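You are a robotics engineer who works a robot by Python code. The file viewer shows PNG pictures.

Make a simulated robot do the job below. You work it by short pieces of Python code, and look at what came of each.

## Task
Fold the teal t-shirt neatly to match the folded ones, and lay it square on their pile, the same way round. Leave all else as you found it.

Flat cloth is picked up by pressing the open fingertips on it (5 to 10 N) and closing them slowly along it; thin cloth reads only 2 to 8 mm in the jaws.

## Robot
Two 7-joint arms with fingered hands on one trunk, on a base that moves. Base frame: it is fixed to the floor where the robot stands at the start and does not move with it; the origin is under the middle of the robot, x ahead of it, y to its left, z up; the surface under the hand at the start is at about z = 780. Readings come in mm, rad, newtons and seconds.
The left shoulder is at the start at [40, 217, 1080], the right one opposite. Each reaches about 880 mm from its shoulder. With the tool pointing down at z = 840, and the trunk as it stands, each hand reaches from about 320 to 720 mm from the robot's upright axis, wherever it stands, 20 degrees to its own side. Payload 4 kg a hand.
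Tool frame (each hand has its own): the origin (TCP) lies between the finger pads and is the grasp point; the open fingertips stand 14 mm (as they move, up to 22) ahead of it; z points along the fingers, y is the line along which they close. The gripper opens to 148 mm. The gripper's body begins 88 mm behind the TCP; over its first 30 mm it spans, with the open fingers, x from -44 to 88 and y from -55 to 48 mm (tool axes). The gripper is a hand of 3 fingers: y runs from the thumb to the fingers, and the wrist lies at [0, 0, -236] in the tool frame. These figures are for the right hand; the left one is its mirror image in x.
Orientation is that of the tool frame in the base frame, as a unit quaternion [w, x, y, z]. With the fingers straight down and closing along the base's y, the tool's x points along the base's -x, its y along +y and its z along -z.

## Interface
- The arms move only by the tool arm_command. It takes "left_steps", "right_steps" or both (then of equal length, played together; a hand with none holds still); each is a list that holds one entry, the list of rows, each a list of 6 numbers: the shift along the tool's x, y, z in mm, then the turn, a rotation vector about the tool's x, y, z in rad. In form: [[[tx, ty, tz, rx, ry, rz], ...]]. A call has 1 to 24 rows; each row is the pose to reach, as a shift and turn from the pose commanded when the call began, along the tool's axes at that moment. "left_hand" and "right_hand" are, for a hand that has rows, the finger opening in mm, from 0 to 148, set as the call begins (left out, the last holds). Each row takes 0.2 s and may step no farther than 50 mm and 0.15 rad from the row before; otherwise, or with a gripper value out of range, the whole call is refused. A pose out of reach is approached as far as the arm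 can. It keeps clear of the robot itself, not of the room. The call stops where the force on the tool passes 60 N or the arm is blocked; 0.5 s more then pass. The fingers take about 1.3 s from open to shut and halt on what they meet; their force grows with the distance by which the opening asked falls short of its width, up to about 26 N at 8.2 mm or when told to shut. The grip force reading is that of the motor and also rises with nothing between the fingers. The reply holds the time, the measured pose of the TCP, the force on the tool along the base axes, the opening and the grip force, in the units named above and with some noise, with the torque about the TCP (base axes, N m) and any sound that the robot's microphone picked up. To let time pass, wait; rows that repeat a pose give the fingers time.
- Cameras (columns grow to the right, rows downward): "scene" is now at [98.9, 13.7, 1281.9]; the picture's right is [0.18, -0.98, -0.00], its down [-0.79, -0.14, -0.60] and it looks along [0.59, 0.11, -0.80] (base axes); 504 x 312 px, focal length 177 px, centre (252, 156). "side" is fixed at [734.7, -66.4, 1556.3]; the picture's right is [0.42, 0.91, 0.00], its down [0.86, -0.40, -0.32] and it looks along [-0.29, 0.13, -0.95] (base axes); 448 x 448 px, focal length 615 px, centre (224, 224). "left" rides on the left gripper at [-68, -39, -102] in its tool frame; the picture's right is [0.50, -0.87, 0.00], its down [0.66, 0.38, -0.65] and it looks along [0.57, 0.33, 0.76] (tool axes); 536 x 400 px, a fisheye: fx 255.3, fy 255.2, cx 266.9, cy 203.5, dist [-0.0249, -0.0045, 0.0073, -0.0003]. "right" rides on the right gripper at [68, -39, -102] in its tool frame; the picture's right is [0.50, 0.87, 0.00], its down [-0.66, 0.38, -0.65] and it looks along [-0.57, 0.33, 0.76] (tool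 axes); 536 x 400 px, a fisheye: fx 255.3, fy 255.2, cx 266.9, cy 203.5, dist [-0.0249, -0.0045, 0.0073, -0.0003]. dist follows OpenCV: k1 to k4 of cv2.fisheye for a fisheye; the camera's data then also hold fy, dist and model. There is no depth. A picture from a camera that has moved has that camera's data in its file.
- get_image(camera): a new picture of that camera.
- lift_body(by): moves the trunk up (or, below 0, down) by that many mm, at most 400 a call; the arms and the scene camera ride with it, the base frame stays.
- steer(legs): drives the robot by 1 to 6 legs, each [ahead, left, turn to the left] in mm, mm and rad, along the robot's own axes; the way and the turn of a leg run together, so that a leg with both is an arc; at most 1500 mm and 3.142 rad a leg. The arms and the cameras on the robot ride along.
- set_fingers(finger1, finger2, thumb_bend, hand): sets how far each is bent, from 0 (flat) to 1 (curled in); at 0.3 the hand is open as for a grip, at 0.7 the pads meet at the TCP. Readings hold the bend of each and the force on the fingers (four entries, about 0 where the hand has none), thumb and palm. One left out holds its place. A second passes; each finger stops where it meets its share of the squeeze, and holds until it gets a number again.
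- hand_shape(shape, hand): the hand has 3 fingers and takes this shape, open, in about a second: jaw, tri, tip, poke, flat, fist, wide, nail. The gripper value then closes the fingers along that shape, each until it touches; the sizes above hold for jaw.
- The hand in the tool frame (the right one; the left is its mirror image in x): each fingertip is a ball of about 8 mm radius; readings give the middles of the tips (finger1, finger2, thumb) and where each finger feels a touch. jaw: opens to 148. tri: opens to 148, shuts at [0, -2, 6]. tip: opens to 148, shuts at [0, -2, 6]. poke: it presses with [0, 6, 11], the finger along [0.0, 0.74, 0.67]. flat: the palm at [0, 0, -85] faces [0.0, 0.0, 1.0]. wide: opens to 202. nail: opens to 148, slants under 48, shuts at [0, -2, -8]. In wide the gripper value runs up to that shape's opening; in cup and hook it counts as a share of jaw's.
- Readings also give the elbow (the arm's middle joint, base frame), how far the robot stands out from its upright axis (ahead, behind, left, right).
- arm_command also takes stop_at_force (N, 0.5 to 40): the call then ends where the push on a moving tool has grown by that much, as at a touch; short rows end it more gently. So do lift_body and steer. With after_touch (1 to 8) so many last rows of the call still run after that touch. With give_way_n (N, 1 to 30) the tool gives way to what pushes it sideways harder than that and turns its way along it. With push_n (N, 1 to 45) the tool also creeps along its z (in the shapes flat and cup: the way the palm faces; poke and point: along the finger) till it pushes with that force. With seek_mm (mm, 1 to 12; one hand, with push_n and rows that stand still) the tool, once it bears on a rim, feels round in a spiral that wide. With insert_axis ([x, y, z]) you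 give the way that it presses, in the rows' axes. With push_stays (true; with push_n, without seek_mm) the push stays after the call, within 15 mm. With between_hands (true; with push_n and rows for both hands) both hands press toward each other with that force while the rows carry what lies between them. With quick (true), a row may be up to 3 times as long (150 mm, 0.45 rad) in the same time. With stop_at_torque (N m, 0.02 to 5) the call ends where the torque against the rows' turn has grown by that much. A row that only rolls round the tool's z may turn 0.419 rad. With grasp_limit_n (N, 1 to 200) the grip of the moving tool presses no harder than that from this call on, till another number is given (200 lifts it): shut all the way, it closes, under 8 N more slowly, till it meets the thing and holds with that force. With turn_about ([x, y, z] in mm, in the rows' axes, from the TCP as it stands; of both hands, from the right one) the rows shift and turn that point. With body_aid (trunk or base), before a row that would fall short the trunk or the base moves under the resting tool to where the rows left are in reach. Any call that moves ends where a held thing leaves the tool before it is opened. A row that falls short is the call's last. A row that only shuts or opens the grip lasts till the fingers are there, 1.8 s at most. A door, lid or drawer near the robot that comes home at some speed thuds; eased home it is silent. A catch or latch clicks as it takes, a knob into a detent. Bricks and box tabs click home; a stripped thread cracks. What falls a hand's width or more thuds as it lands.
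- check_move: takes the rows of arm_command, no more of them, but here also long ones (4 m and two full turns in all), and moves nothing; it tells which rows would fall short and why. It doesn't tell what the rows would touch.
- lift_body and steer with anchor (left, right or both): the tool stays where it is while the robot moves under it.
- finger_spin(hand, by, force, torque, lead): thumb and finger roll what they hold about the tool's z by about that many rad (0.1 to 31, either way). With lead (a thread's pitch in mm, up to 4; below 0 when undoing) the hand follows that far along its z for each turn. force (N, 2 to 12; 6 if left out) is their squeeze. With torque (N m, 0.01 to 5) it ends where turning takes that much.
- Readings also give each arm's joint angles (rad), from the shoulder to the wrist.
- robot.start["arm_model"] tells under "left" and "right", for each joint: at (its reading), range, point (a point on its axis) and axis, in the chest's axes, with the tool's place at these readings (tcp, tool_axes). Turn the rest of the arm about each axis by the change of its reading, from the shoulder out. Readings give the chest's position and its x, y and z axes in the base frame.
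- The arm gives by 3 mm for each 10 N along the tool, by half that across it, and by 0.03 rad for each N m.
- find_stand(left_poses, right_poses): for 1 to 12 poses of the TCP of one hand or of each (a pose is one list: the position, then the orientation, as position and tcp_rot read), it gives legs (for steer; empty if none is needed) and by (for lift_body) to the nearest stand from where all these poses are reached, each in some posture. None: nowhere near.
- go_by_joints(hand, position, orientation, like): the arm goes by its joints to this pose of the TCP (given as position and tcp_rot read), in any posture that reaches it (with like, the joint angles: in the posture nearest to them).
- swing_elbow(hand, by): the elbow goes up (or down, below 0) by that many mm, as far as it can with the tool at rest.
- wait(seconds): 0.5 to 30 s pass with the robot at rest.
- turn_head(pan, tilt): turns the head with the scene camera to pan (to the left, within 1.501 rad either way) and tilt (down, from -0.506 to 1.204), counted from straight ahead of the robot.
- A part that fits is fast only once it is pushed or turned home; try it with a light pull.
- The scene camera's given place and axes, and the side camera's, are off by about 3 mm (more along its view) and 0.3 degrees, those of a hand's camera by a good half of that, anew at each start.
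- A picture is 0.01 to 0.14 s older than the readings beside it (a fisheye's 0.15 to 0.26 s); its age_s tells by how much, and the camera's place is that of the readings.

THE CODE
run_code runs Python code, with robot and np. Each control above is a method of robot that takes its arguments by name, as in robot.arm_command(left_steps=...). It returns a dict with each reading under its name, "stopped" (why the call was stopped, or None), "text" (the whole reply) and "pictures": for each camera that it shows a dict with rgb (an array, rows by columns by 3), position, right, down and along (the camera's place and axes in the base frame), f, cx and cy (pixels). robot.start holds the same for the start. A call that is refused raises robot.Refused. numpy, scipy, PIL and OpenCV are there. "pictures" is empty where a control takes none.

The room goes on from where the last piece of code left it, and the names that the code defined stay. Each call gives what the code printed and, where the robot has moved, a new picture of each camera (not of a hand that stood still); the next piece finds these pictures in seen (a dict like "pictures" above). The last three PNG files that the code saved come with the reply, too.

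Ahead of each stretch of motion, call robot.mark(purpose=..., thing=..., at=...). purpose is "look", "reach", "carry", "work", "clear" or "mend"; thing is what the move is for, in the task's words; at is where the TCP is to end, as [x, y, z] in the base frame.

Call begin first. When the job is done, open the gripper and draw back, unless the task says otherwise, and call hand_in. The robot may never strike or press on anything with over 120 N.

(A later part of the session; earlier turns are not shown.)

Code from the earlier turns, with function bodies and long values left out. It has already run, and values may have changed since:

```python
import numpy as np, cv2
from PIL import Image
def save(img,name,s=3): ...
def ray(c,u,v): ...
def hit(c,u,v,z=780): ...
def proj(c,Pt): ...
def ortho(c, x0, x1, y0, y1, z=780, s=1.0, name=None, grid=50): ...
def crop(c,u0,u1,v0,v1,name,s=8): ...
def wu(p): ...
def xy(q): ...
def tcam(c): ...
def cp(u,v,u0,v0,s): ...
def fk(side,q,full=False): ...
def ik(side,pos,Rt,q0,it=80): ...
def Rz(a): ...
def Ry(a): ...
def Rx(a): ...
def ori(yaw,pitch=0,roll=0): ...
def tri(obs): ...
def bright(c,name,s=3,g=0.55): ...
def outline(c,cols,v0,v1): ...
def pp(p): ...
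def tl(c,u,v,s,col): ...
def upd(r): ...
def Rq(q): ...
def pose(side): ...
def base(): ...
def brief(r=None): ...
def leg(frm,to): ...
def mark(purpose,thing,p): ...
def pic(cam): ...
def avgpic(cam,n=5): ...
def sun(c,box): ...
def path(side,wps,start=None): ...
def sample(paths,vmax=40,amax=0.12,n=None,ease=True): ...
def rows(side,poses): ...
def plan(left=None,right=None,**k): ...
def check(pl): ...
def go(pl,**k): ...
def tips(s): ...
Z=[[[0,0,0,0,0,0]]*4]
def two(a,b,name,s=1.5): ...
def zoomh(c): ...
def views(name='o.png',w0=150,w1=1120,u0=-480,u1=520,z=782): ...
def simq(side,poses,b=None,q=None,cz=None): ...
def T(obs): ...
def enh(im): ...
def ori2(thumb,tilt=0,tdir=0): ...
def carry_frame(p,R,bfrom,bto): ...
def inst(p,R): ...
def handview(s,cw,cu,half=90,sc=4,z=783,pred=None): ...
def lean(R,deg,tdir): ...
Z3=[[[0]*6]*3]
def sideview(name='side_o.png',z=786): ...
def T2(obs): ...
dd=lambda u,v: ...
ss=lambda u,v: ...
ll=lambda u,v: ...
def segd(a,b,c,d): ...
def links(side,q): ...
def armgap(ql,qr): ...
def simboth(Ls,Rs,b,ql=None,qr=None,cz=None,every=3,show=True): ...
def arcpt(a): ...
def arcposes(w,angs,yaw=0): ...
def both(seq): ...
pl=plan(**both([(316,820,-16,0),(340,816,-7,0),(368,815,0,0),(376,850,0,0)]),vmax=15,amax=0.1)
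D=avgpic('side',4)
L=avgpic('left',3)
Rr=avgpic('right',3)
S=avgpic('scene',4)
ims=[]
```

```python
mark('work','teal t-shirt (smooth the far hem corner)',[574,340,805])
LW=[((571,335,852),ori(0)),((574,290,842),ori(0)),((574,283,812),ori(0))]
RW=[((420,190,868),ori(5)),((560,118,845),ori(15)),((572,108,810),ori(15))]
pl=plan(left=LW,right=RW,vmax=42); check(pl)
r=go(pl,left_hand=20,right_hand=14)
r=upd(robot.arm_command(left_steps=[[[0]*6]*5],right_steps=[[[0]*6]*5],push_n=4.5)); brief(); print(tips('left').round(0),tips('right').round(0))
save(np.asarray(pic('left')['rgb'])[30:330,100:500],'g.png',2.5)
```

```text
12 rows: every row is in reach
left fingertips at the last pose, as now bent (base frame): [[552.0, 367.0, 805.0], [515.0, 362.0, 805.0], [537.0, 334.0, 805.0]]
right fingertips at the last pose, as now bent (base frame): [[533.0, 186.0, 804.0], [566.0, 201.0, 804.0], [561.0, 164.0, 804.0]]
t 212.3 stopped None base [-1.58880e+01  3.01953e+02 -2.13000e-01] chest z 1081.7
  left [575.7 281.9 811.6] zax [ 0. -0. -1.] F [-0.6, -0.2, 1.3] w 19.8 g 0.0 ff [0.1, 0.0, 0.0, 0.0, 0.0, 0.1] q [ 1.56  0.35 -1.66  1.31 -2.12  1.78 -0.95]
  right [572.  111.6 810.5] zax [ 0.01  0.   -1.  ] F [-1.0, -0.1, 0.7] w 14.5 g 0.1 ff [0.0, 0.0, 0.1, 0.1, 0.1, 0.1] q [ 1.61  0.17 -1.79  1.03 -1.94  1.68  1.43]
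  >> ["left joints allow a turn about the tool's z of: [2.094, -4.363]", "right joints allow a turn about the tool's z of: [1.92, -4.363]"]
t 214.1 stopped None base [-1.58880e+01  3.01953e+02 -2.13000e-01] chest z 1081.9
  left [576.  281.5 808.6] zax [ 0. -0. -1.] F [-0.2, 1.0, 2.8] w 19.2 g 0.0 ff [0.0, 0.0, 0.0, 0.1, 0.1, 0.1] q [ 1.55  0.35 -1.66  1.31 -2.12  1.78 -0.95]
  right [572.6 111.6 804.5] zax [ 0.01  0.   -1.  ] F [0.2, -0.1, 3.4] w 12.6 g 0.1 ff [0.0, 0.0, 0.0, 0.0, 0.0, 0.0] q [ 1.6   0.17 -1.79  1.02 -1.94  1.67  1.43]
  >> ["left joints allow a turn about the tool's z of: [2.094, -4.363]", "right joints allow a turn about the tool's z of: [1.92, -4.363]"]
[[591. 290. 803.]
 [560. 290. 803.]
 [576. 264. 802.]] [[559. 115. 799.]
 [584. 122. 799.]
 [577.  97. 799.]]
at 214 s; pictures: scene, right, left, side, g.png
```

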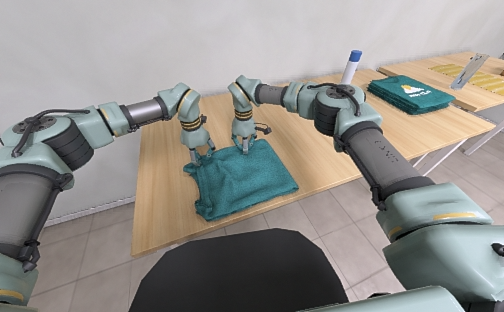

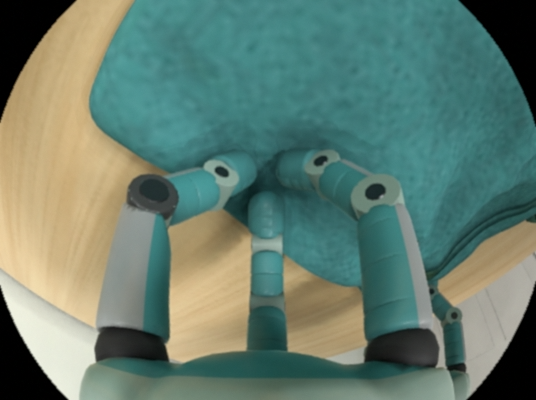

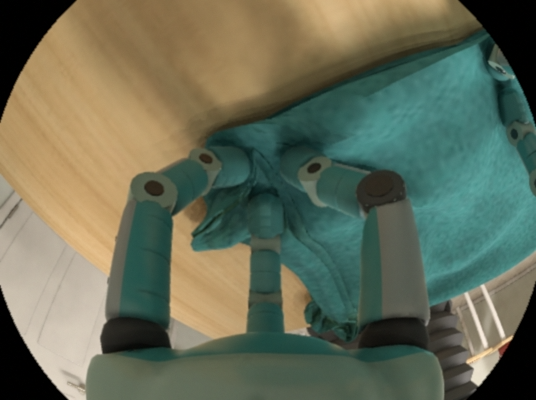

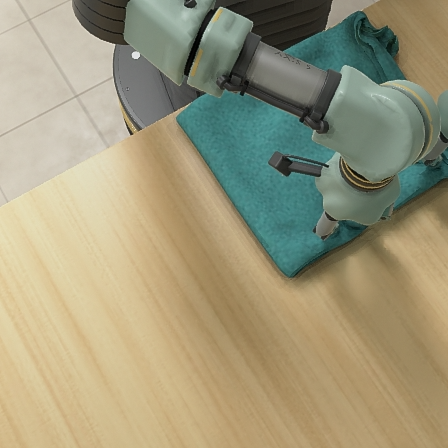

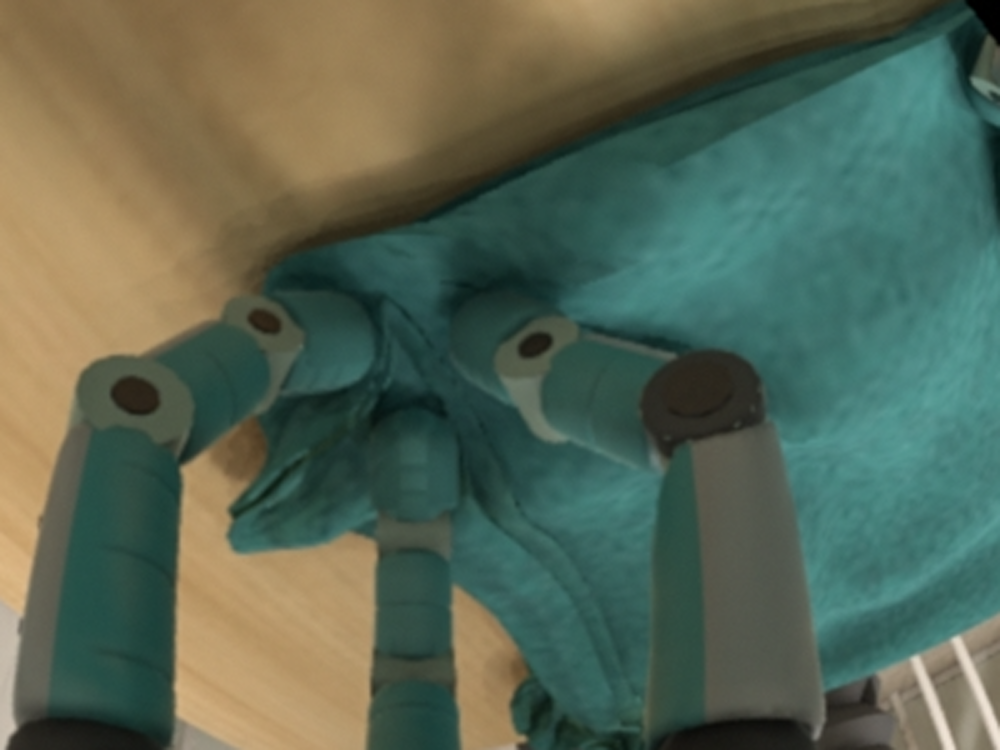

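```python
r=upd(robot.arm_command(right_steps=Z3,push_n=6))
pL,RL=pose('left')
pl=plan(left=[(pL+[0,52,-3],RL)],n=9); r=go(pl,push_n=3)
save(np.asarray(pic('left')['rgb'])[30:330,100:500],'g.png',2.5)
S=pic('scene'); ortho(tcam(S),280,700,-60,420,z=795,s=2.2,name='o.png');
```

```text
t 218.0 stopped None base [-1.58880e+01  3.01953e+02 -2.13000e-01] chest z 1081.9
  left [575.9 334.  800. ] zax [ 0. -0. -1.] F [1.1, -0.8, 0.3] w 18.9 g 0.1 ff [0.1, 0.0, 0.1, 0.1, 0.0, 0.0] q [ 1.54  0.48 -1.67  1.41 -2.12  1.75 -0.96]
  right [573.2 111.1 804.4] zax [ 0.01  0.   -1.  ] F [-0.8, -0.6, 5.0] w 13.8 g 0.0 ff [0.0, 0.1, 0.0, 0.0, 0.0, 0.0] q [ 1.6   0.17 -1.79  1.02 -1.94  1.66  1.44]
  >> ["left joints allow a turn about the tool's z of: [2.094, -4.363]"]
at 218 s; pictures: scene, left, side, g.png, o.png
```

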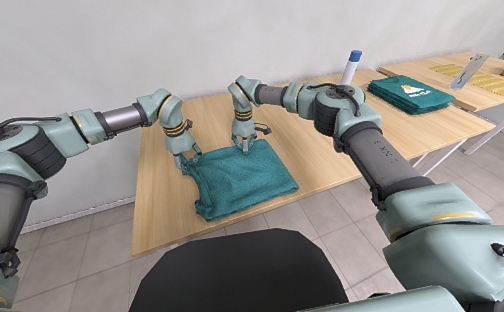

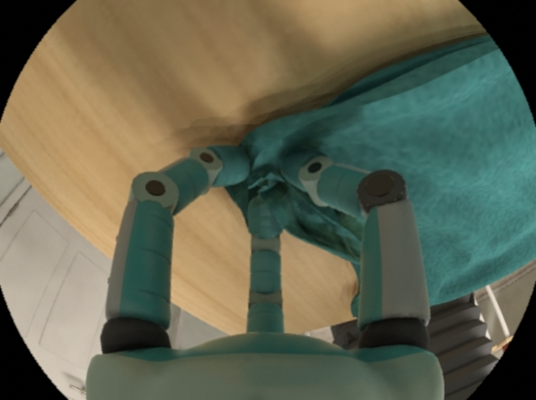

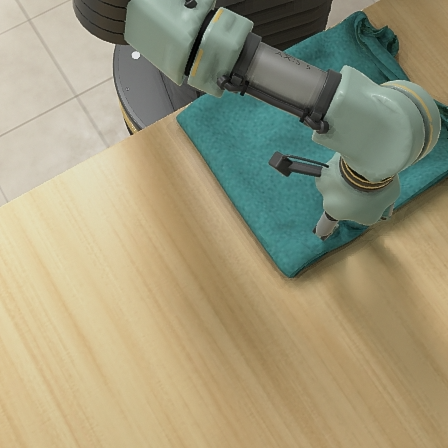

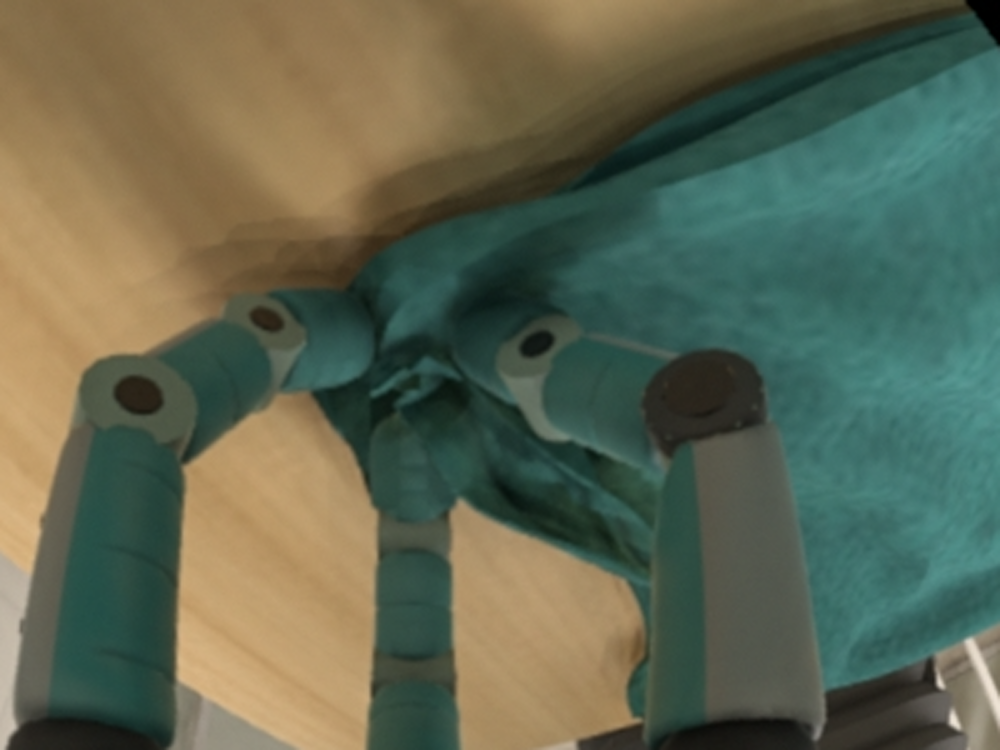

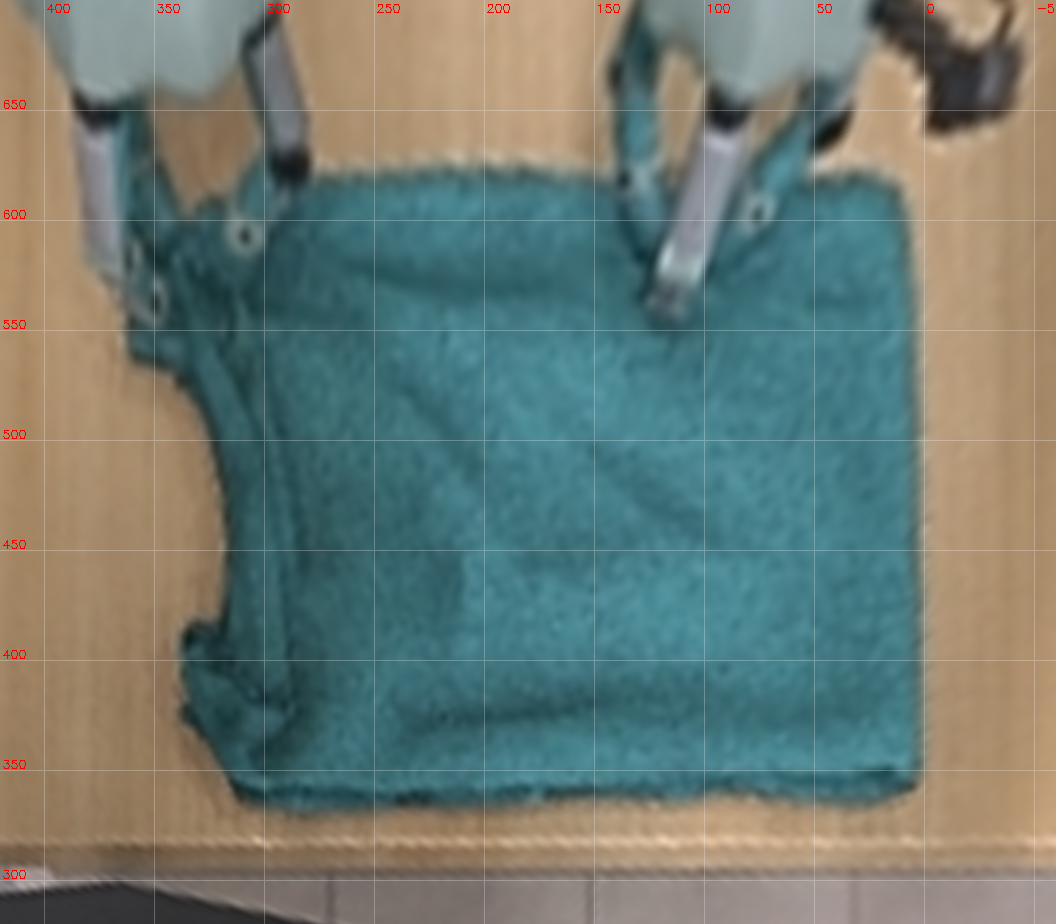

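```python
mark('work','teal t-shirt (smooth the near hem corner)',[358,335,805])
LW=[((575,336,835),ori(0)),((470,310,860),ori(0)),((362,286,845),ori(0))]
RW=[((572,111,838),ori(15)),((470,108,860),ori(18)),((362,108,842),ori(20))]
pl=plan(left=LW,right=RW,vmax=38); check(pl)
r=go(pl)
S=avgpic('scene',3); ortho(tcam(S),280,700,-60,420,z=795,s=2.2,name='o.png');
L=avgpic('left',2); ortho(tcam(L),300,620,220,400,z=800,s=3.2,name='g.png');
```

```text
9 rows: every row is in reach
left fingertips at the last pose, as now bent (base frame): [[335.0, 341.0, 839.0], [304.0, 337.0, 839.0], [324.0, 313.0, 839.0]]
right fingertips at the last pose, as now bent (base frame): [[330.0, 154.0, 834.0], [353.0, 167.0, 834.0], [352.0, 141.0, 834.0]]
t 221.0 stopped None base [-1.58880e+01  3.01953e+02 -2.13000e-01] chest z 1083.5
  left [362.1 286.6 843.5] zax [ 0. -0. -1.] F [0.8, 0.3, 0.3] w 20.5 g 0.1 ff [0.0, 0.1, 0.0, 0.0, 0.1, 0.0] q [ 1.55  0.44 -1.56  2.17 -2.21  1.93 -0.25]
  right [361.  108.6 841.7] zax [-0.  0. -1.] F [0.6, 0.2, 0.0] w 13.1 g 0.1 ff [0.0, 0.1, 0.0, 0.0, 0.1, 0.1] q [ 1.69  0.56 -1.74  2.1  -2.06  1.71  2.02]
  >> ["left joints allow a turn about the tool's z of: [2.967, -3.84]", "right joints allow a turn about the tool's z of: [1.571, -5.061]"]
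at 221 s; pictures: scene, right, left, side, o.png, g.png
```

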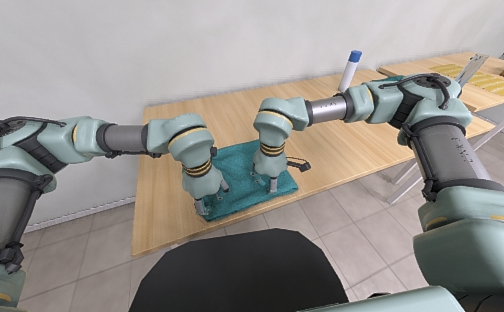

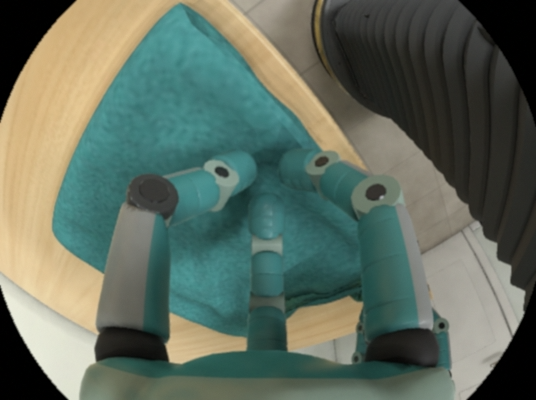

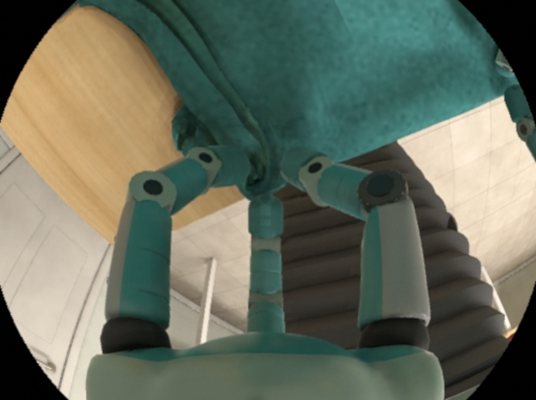

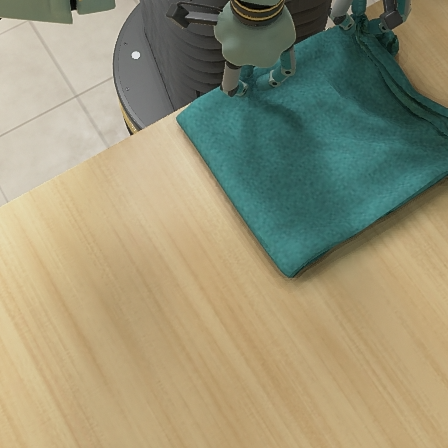

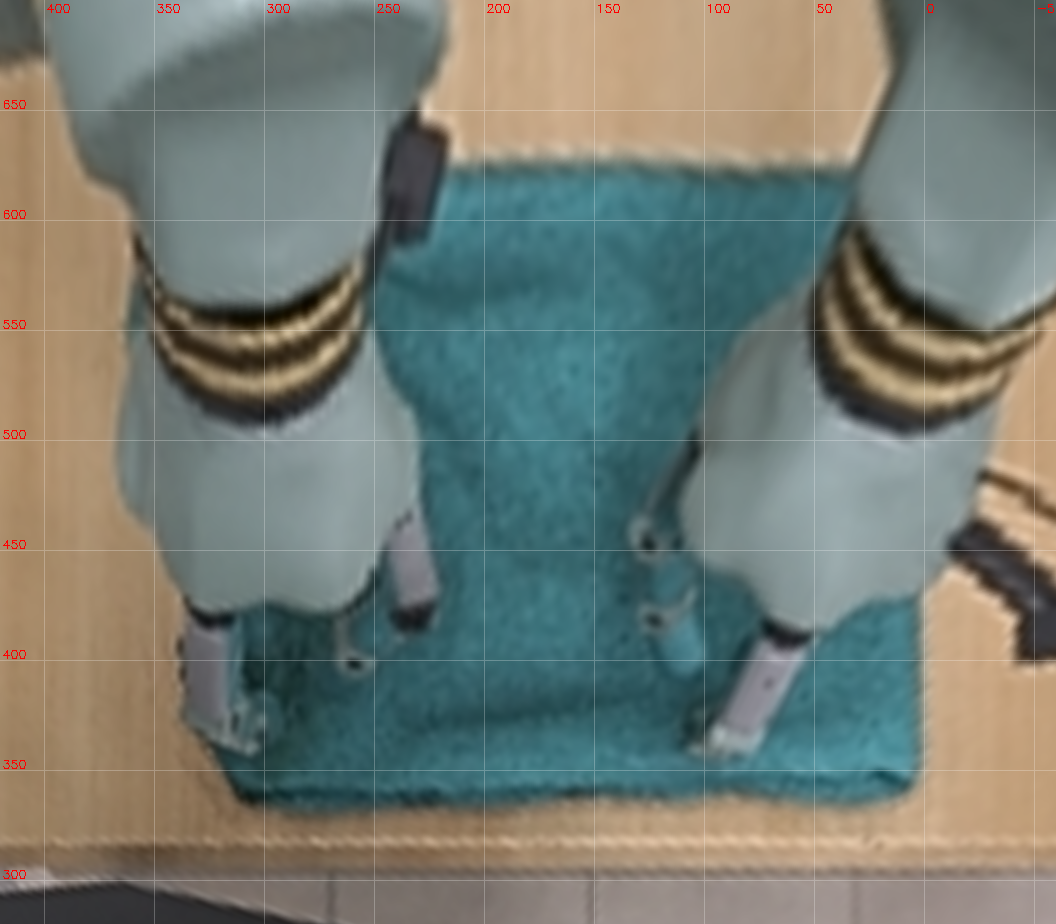

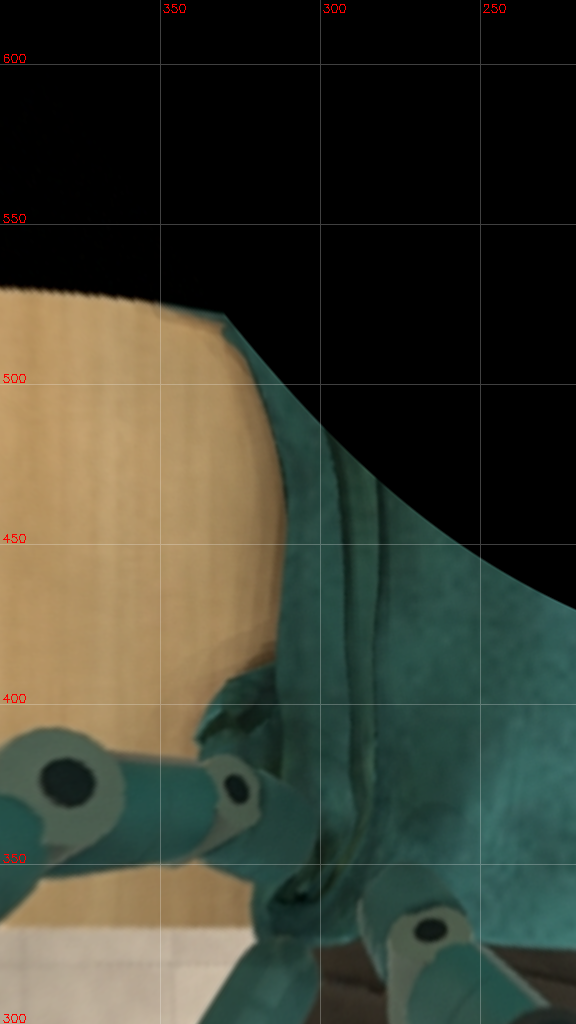

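```python
pl=plan(left=[((360,284,811),ori(0))],right=[((360,108,807),ori(20))],n=3,ease=False); go(pl)
r=upd(robot.arm_command(left_steps=Z,right_steps=Z,push_n=5)); brief()
L1=pic('left')
pL,RL=pose('left')
pl=plan(left=[(pL+[0,46,-3],RL)],n=8); r=go(pl,push_n=3)
L2=pic('left')
LW=[((362,333,832),ori(0)),((400,345,858),ori(0))]
RW=[((360,108,832),ori(20)),((362,85,855),ori(15))]
pl=plan(left=LW,right=RW,vmax=25); r=go(pl)
save(np.hstack([zoomh(L1),zoomh(L2)]),'g.png',2.8)
S=avgpic('scene',3); ortho(tcam(S),280,700,-60,420,z=795,s=2.2,name='o.png');
D=sideview(z=795)
```

```text
t 222.2 stopped None base [-1.58880e+01  3.01953e+02 -2.13000e-01] chest z 1083.5
  left [359.9 284.  810.5] zax [ 0.  0. -1.] F [-0.3, 0.5, 0.6] w 20.5 g 0.1 ff [0.0, 0.0, 0.1, 0.1, 0.1, 0.0] q [ 1.49  0.43 -1.61  2.16 -2.28  1.89 -0.22]
  right [361.4 109.1 806. ] zax [ 0.  0. -1.] F [0.6, 1.0, 2.1] w 13.6 g 0.1 ff [0.0, 0.0, 0.0, 0.0, 0.1, 0.0] q [ 1.62  0.55 -1.77  2.09 -2.13  1.67  2.05]
  >> ["left joints allow a turn about the tool's z of: [2.967, -3.665]", "right joints allow a turn about the tool's z of: [1.571, -5.236]"]
t 223.9 stopped None base [-1.58880e+01  3.01953e+02 -2.13000e-01] chest z 1083.5
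  left [358.6 283.3 806.9] zax [ 0.  0. -1.] F [0.4, -0.1, 2.3] w 20.2 g 0.0 ff [0.1, 0.0, 0.0, 0.1, 0.0, 0.0] q [ 1.48  0.43 -1.61  2.16 -2.29  1.88 -0.22]
  right [361.  107.6 803.5] zax [ 0.  0. -1.] F [1.3, 0.4, 0.3] w 11.8 g 3.6 ff [0.0, 0.0, 0.0, 0.0, 0.0, 0.1] q [ 1.61  0.55 -1.78  2.09 -2.14  1.67  2.05]
  >> ["left joints allow a turn about the tool's z of: [2.967, -3.665]", "right joints allow a turn about the tool's z of: [1.571, -5.236]"]
t 226.3 stopped None base [-1.58880e+01  3.01953e+02 -2.13000e-01] chest z 1083.5
  left [360.2 330.6 801.9] zax [ 0.  0. -1.] F [0.0, 0.1, 1.0] w 20.5 g 0.0 ff [0.0, 0.0, 0.1, 0.0, 0.0, 0.0] q [ 1.48  0.56 -1.63  2.26 -2.29  1.86 -0.25]
  right [361.3 107.8 803.9] zax [ 0.  0. -1.] F [1.4, 0.1, 1.3] w 10.5 g 1.0 ff [0.0, 0.1, 0.0, 0.0, 0.1, 0.0] q [ 1.61  0.55 -1.78  2.09 -2.14  1.67  2.05]
  >> ["left joints allow a turn about the tool's z of: [2.967, -3.665]"]
t 228.3 stopped stopped in row 4 (right hand): the held thing left the tool; the commanded pose is now the measured one base [-1.58880e+01  3.01953e+02 -2.13000e-01] chest z 1083.4
  left [361.9 330.8 824.6] zax [ 0.  0. -1.] F [-1.1, 0.1, -1.0] w 19.8 g 0.1 ff [0.0, 0.0, 0.1, 0.0, 0.0, 0.0] q [ 1.53  0.57 -1.6   2.26 -2.24  1.88 -0.27]
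  right [358.6 108.  824.2] zax [-0. -0. -1.] F [-0.5, 0.7, -0.8] w 13.0 g 0.0 ff [0.0, 0.0, 0.1, 0.0, 0.1, 0.0] q [ 1.65  0.55 -1.75  2.1  -2.1   1.7   2.04]
  >> ["left joints allow a turn about the tool's z of: [2.967, -3.84]", "right joints allow a turn about the tool's z of: [1.571, -5.061]", 'stopped in row 4 (right hand): the held thing left the tool; the commanded pose is now the measured one']
at 228 s; pictures: scene, right, left, side, g.png, o.png, side_o.png
```

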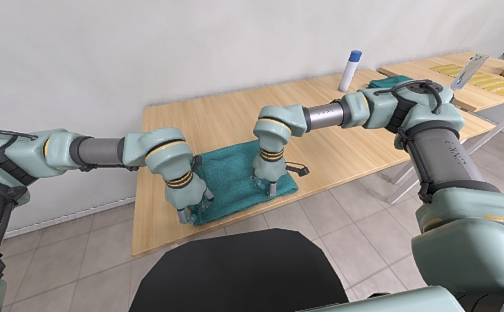

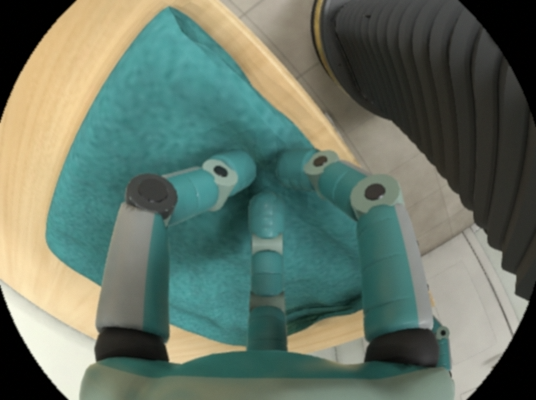

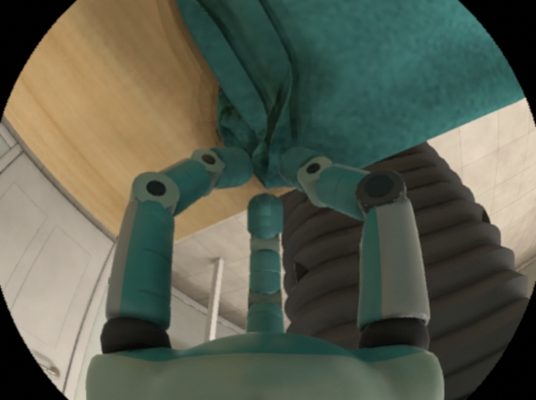

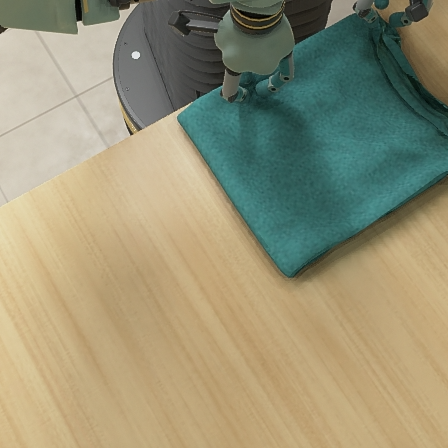

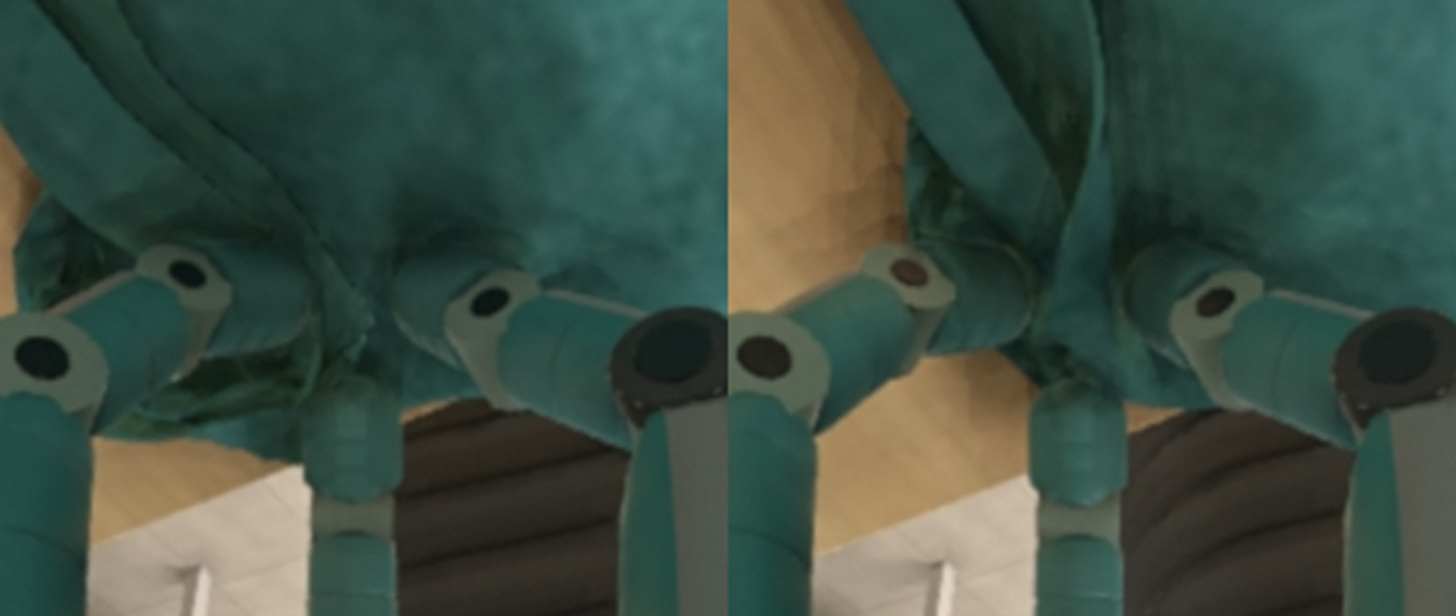

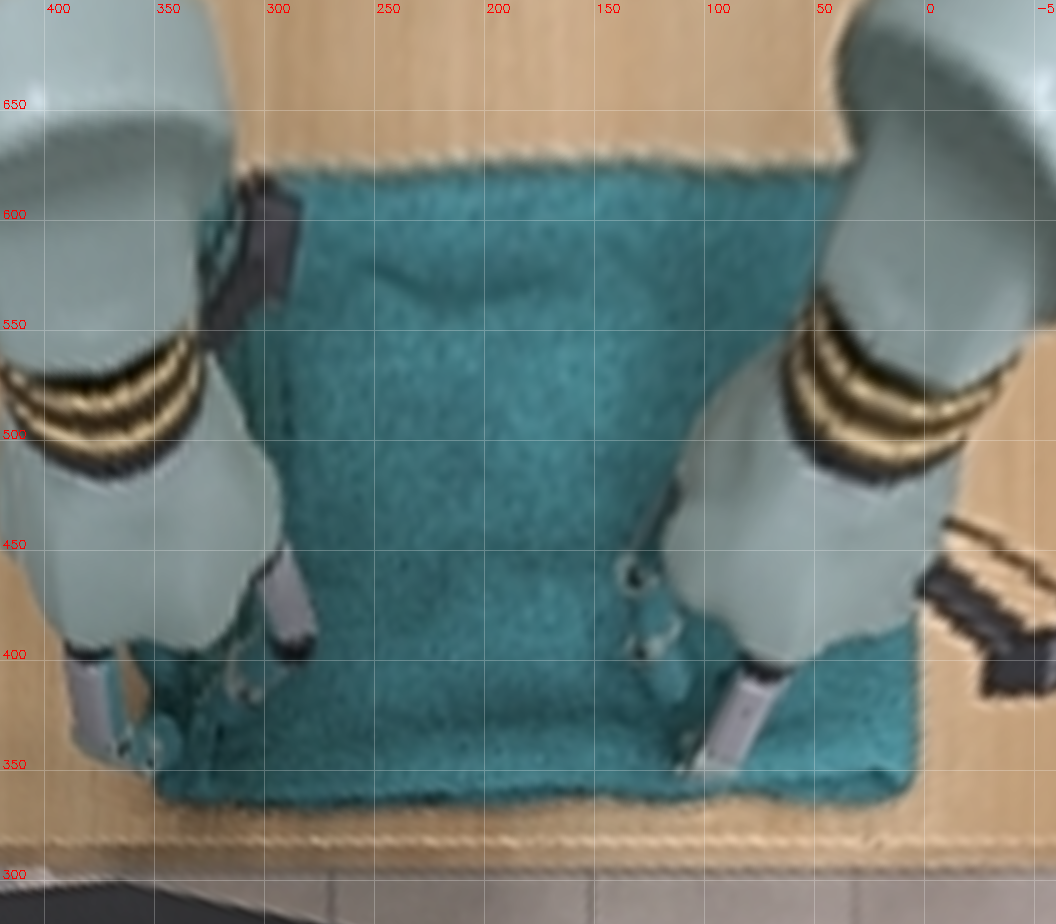

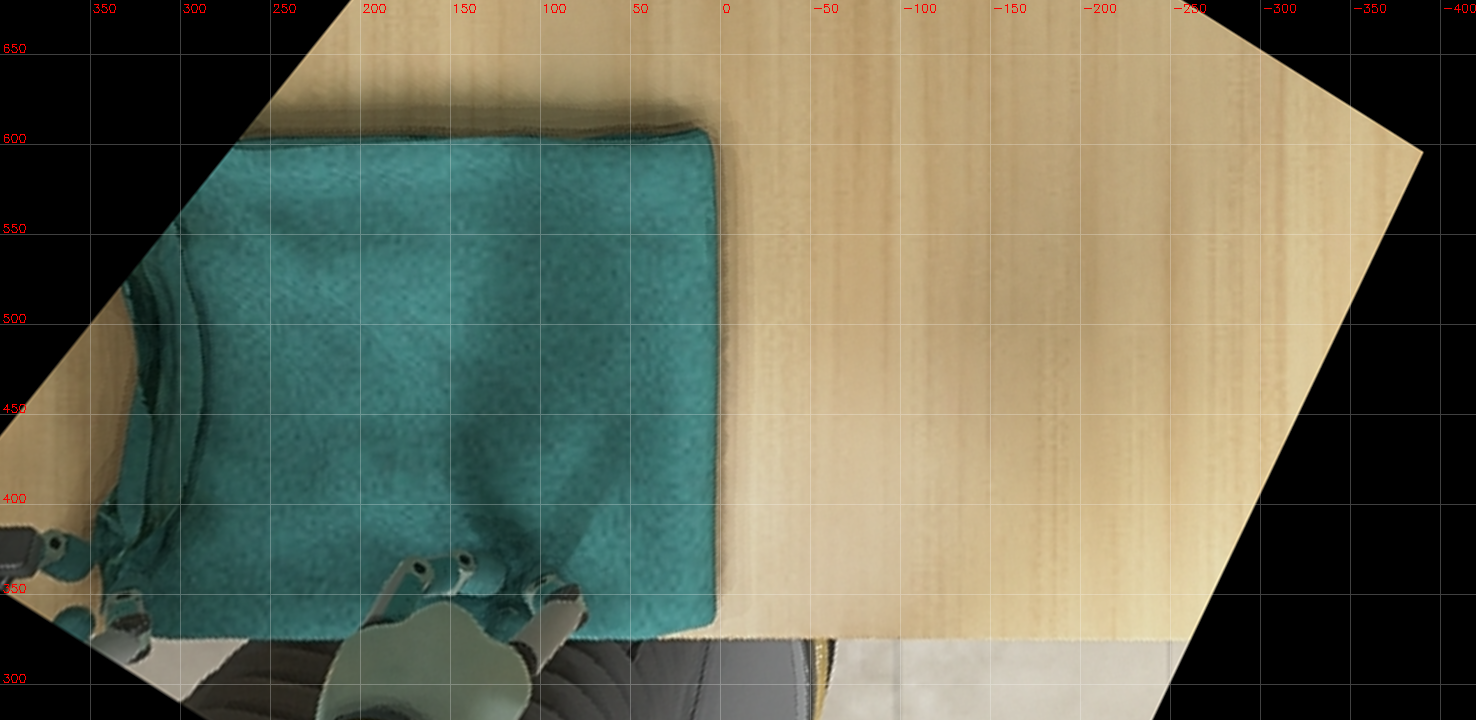

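```python
mark('reach','folded teal t-shirt (cross fold)',[365,31,805])
TL=9
OP=ori(0,0,TL)
pl=plan(left=[((375,325,858),ori(0)),((480,280,875),ori(0,0,5)),((559,243,868),OP)],right=[((359,102,852),ori(18)),((362,65,866),ori(8,0,5)),((364,33,860),OP)],vmax=40); check(pl)
r=go(pl,left_hand=6,right_hand=6)
r=upd(robot.steer(legs=[leg(base(),[0,90,np.radians(-12)])],anchor='right')); brief()
pl=plan(left=[((574,31,836),OP)],right=[((365,31,836),OP)],n=3,ease=False); go(pl)
for h in ('left','right'):
    r=upd(robot.set_fingers(finger1=0.68,finger2=0.68,thumb_bend=0.505,hand=h))
print(tips('left').round(0),tips('right').round(0))
Image.fromarray(np.hstack([handview('left',565,30,z=795),handview('right',380,30,z=795)])).save('g.png')
S=avgpic('scene',3); ortho(tcam(S),280,700,-60,420,z=795,s=2.2,name='o.png');
```

```text
8 rows: every row is in reach
left fingertips at the last pose, as now bent (base frame): [[536.0, 325.0, 864.0], [506.0, 321.0, 864.0], [524.0, 297.0, 860.0]]
right fingertips at the last pose, as now bent (base frame): [[344.0, 86.0, 855.0], [369.0, 90.0, 855.0], [360.0, 66.0, 852.0]]
t 230.6 stopped None base [-1.58880e+01  3.01953e+02 -2.13000e-01] chest z 1082.4
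  left [558.  242.6 867.4] zax [-0.    0.15 -0.99] F [-0.8, 0.3, -0.2] w 5.7 g 0.1 ff [0.1, 0.0, 0.0, 0.0, 0.0, 0.0] q [ 1.72  0.16 -1.78  1.19 -2.05  1.94 -0.99]
  right [365.8  32.8 860.9] zax [ 0.    0.16 -0.99] F [1.1, 0.0, 0.4] w 6.0 g 0.1 ff [0.0, 0.0, 0.0, 0.1, 0.1, 0.1] q [ 1.64  0.84 -1.63  2.05 -1.96  1.69  2.04]
  >> ["left joints allow a turn about the tool's z of: [1.92, -4.363]", "right joints allow a turn about the tool's z of: [1.571, -5.061]"]
t 235.4 stopped None base [ 3.424 96.36  -0.212] chest z 1079.3
  left [576.2  37.1 868.1] zax [-0.    0.15 -0.99] F [-0.7, 0.0, -0.2] w 5.7 g 0.1 ff [0.0, 0.0, 0.0, 0.1, 0.1, 0.1] q [ 1.73  0.16 -1.78  1.19 -2.05  1.95 -0.99]
  right [367.3  37.2 860.6] zax [ 0.    0.16 -0.99] F [-0.3, 1.1, 0.0] w 6.0 g 0.0 ff [0.0, 0.0, 0.0, 0.1, 0.0, 0.0] q [ 1.61  0.3  -1.56  2.07 -2.05  1.7   2.62]
t 236.7 stopped None base [ 3.437 96.459 -0.212] chest z 1079.3
  left [573.4  31.3 836. ] zax [ 0.    0.16 -0.99] F [0.2, -1.2, 0.0] w 5.7 g 0.1 ff [0.0, 0.0, 0.0, 0.0, 0.0, 0.0] q [ 1.67  0.14 -1.79  1.18 -2.07  1.9  -0.95]
  right [364.   30.1 836.8] zax [ 0.    0.16 -0.99] F [0.1, -0.1, -0.2] w 6.0 g 0.1 ff [0.1, 0.0, 0.0, 0.1, 0.0, 0.0] q [ 1.56  0.32 -1.59  2.09 -2.1   1.67  2.63]
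  >> ["left joints allow a turn about the tool's z of: [2.094, -4.363]", "right joints allow a turn about the tool's z of: [0.873, -5.76]"]
[[583.  37. 830.]
 [563.  38. 831.]
 [574. -10. 823.]] [[354.  37. 832.]
 [376.  38. 832.]
 [364. -12. 823.]]
at 239 s; pictures: scene, right, left, side, g.png, o.png
```

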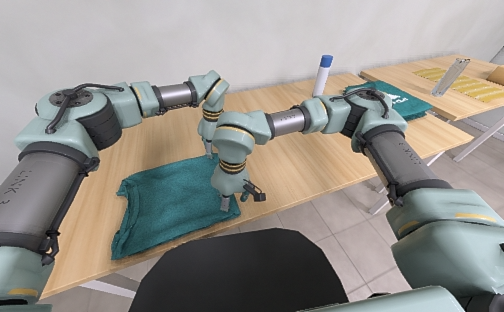

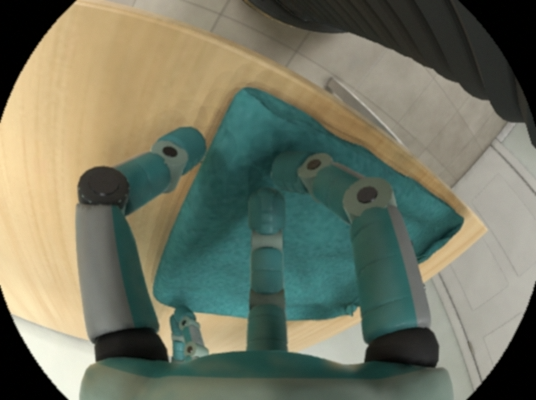

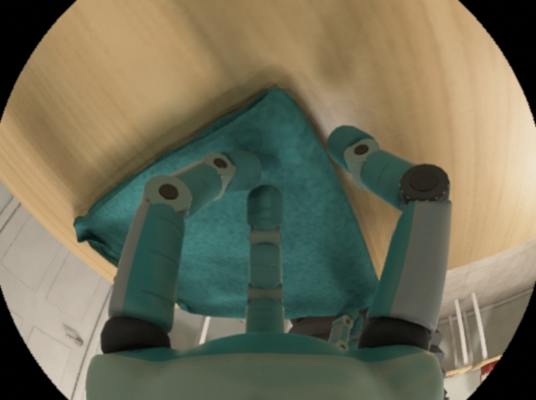

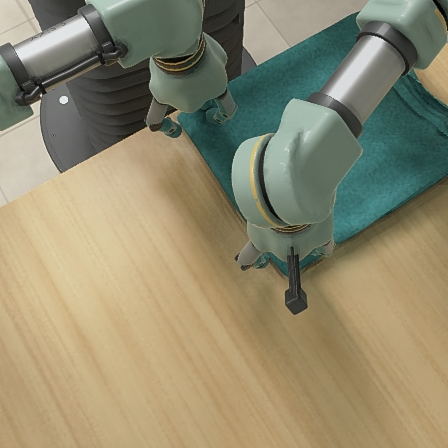

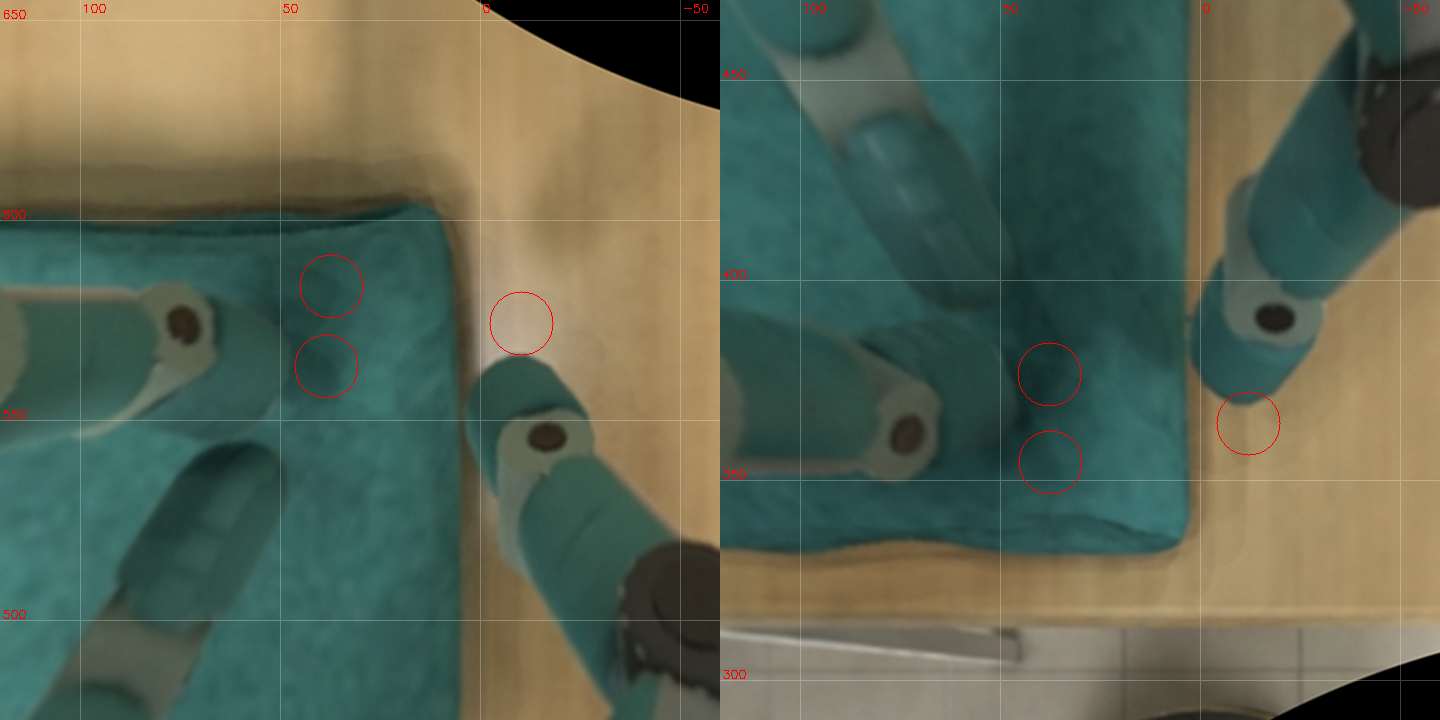

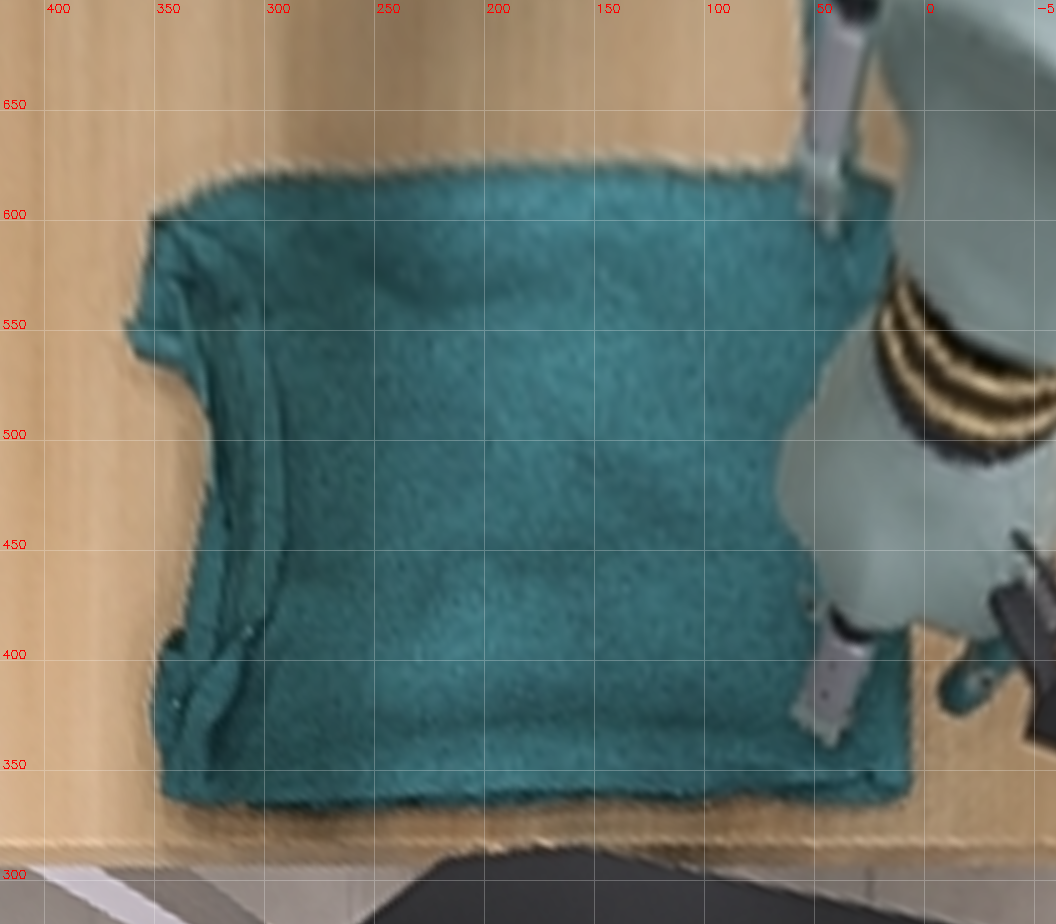

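```python
pl=plan(left=[((573,36,820),OP),((573,36,805),OP)],right=[((366,35,820),OP),((366,35,805),OP)],n=4,ease=False); go(pl)
r=upd(robot.arm_command(left_steps=Z,right_steps=Z,push_n=4)); brief(); print(tips('left').round(1),tips('right').round(1))
ims=[[zoomh(pic('left'))],[zoomh(pic('right'))]]
for b in (0.585,):
    for i,h in enumerate(('left','right')):
        r=upd(robot.set_fingers(thumb_bend=b,hand=h)); ims[i].append(zoomh(pic(h)))
    brief(); print(tips('left').round(1),tips('right').round(1))
save(np.vstack([np.hstack(x) for x in ims]),'g.png',2.4)
```

```text
t 240.9 stopped None base [ 3.437 96.459 -0.212] chest z 1079.3
  left [572.8  35.3 805. ] zax [ 0.    0.15 -0.99] F [-1.2, 0.2, 0.4] w 35.5 g 0.1 ff [0.0, 0.1, 0.0, 0.0, 0.0, 0.0] q [ 1.62  0.16 -1.8   1.19 -2.08  1.85 -0.93]
  right [365.1  35.7 803.7] zax [-0.    0.15 -0.99] F [0.6, -0.2, 1.3] w 36.5 g 0.0 ff [0.0, 0.1, 0.1, 0.0, 0.0, 0.0] q [ 1.51  0.3  -1.64  2.06 -2.16  1.64  2.64]
  >> ["left joints allow a turn about the tool's z of: [2.094, -4.189]", "right joints allow a turn about the tool's z of: [0.873, -5.76]"]
t 242.2 stopped None base [ 3.437 96.459 -0.212] chest z 1079.3
  left [572.6  35.  803.9] zax [ 0.    0.15 -0.99] F [0.2, -0.5, 2.9] w 35.6 g 0.1 ff [0.0, 0.1, 0.1, 0.1, 0.0, 0.0] q [ 1.61  0.16 -1.8   1.19 -2.09  1.84 -0.92]
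  right [365.3  35.5 802.8] zax [-0.    0.15 -0.99] F [0.3, -1.0, 4.4] w 36.5 g 0.0 ff [0.0, 0.1, 0.1, 0.1, 0.1, 0.0] q [ 1.5   0.3  -1.64  2.06 -2.16  1.64  2.64]
  >> ["left joints allow a turn about the tool's z of: [2.094, -4.189]", "right joints allow a turn about the tool's z of: [0.873, -5.76]"]
[[582.4  40.6 798.4]
 [563.   41.  799.6]
 [572.8  -7.  791.4]] [[355.4  42.4 798. ]
 [375.4  41.6 797.7]
 [365.1  -7.2 788.9]]
t 244.0 stopped None base [ 3.437 96.459 -0.212] chest z 1079.3
  left [572.4  35.3 803.8] zax [ 0.    0.15 -0.99] F [0.3, -0.2, 3.1] w 22.8 g 0.1 ff [0.0, 0.0, 0.1, 0.0, 0.0, 0.1] q [ 1.61  0.16 -1.8   1.19 -2.09  1.84 -0.92]
  right [365.3  35.5 802.7] zax [-0.    0.15 -0.99] F [0.5, 0.0, 3.5] w 23.1 g 0.0 ff [0.0, 0.0, 0.1, 0.1, 0.0, 0.1] q [ 1.5   0.3  -1.64  2.06 -2.16  1.64  2.64]
[[580.9  41.8 798.8]
 [562.6  42.3 798.7]
 [572.1   6.3 792.9]] [[355.4  42.4 797.9]
 [375.4  41.6 797.6]
 [364.7   6.1 791.7]]
at 244 s; pictures: scene, right, left, side, g.png
```

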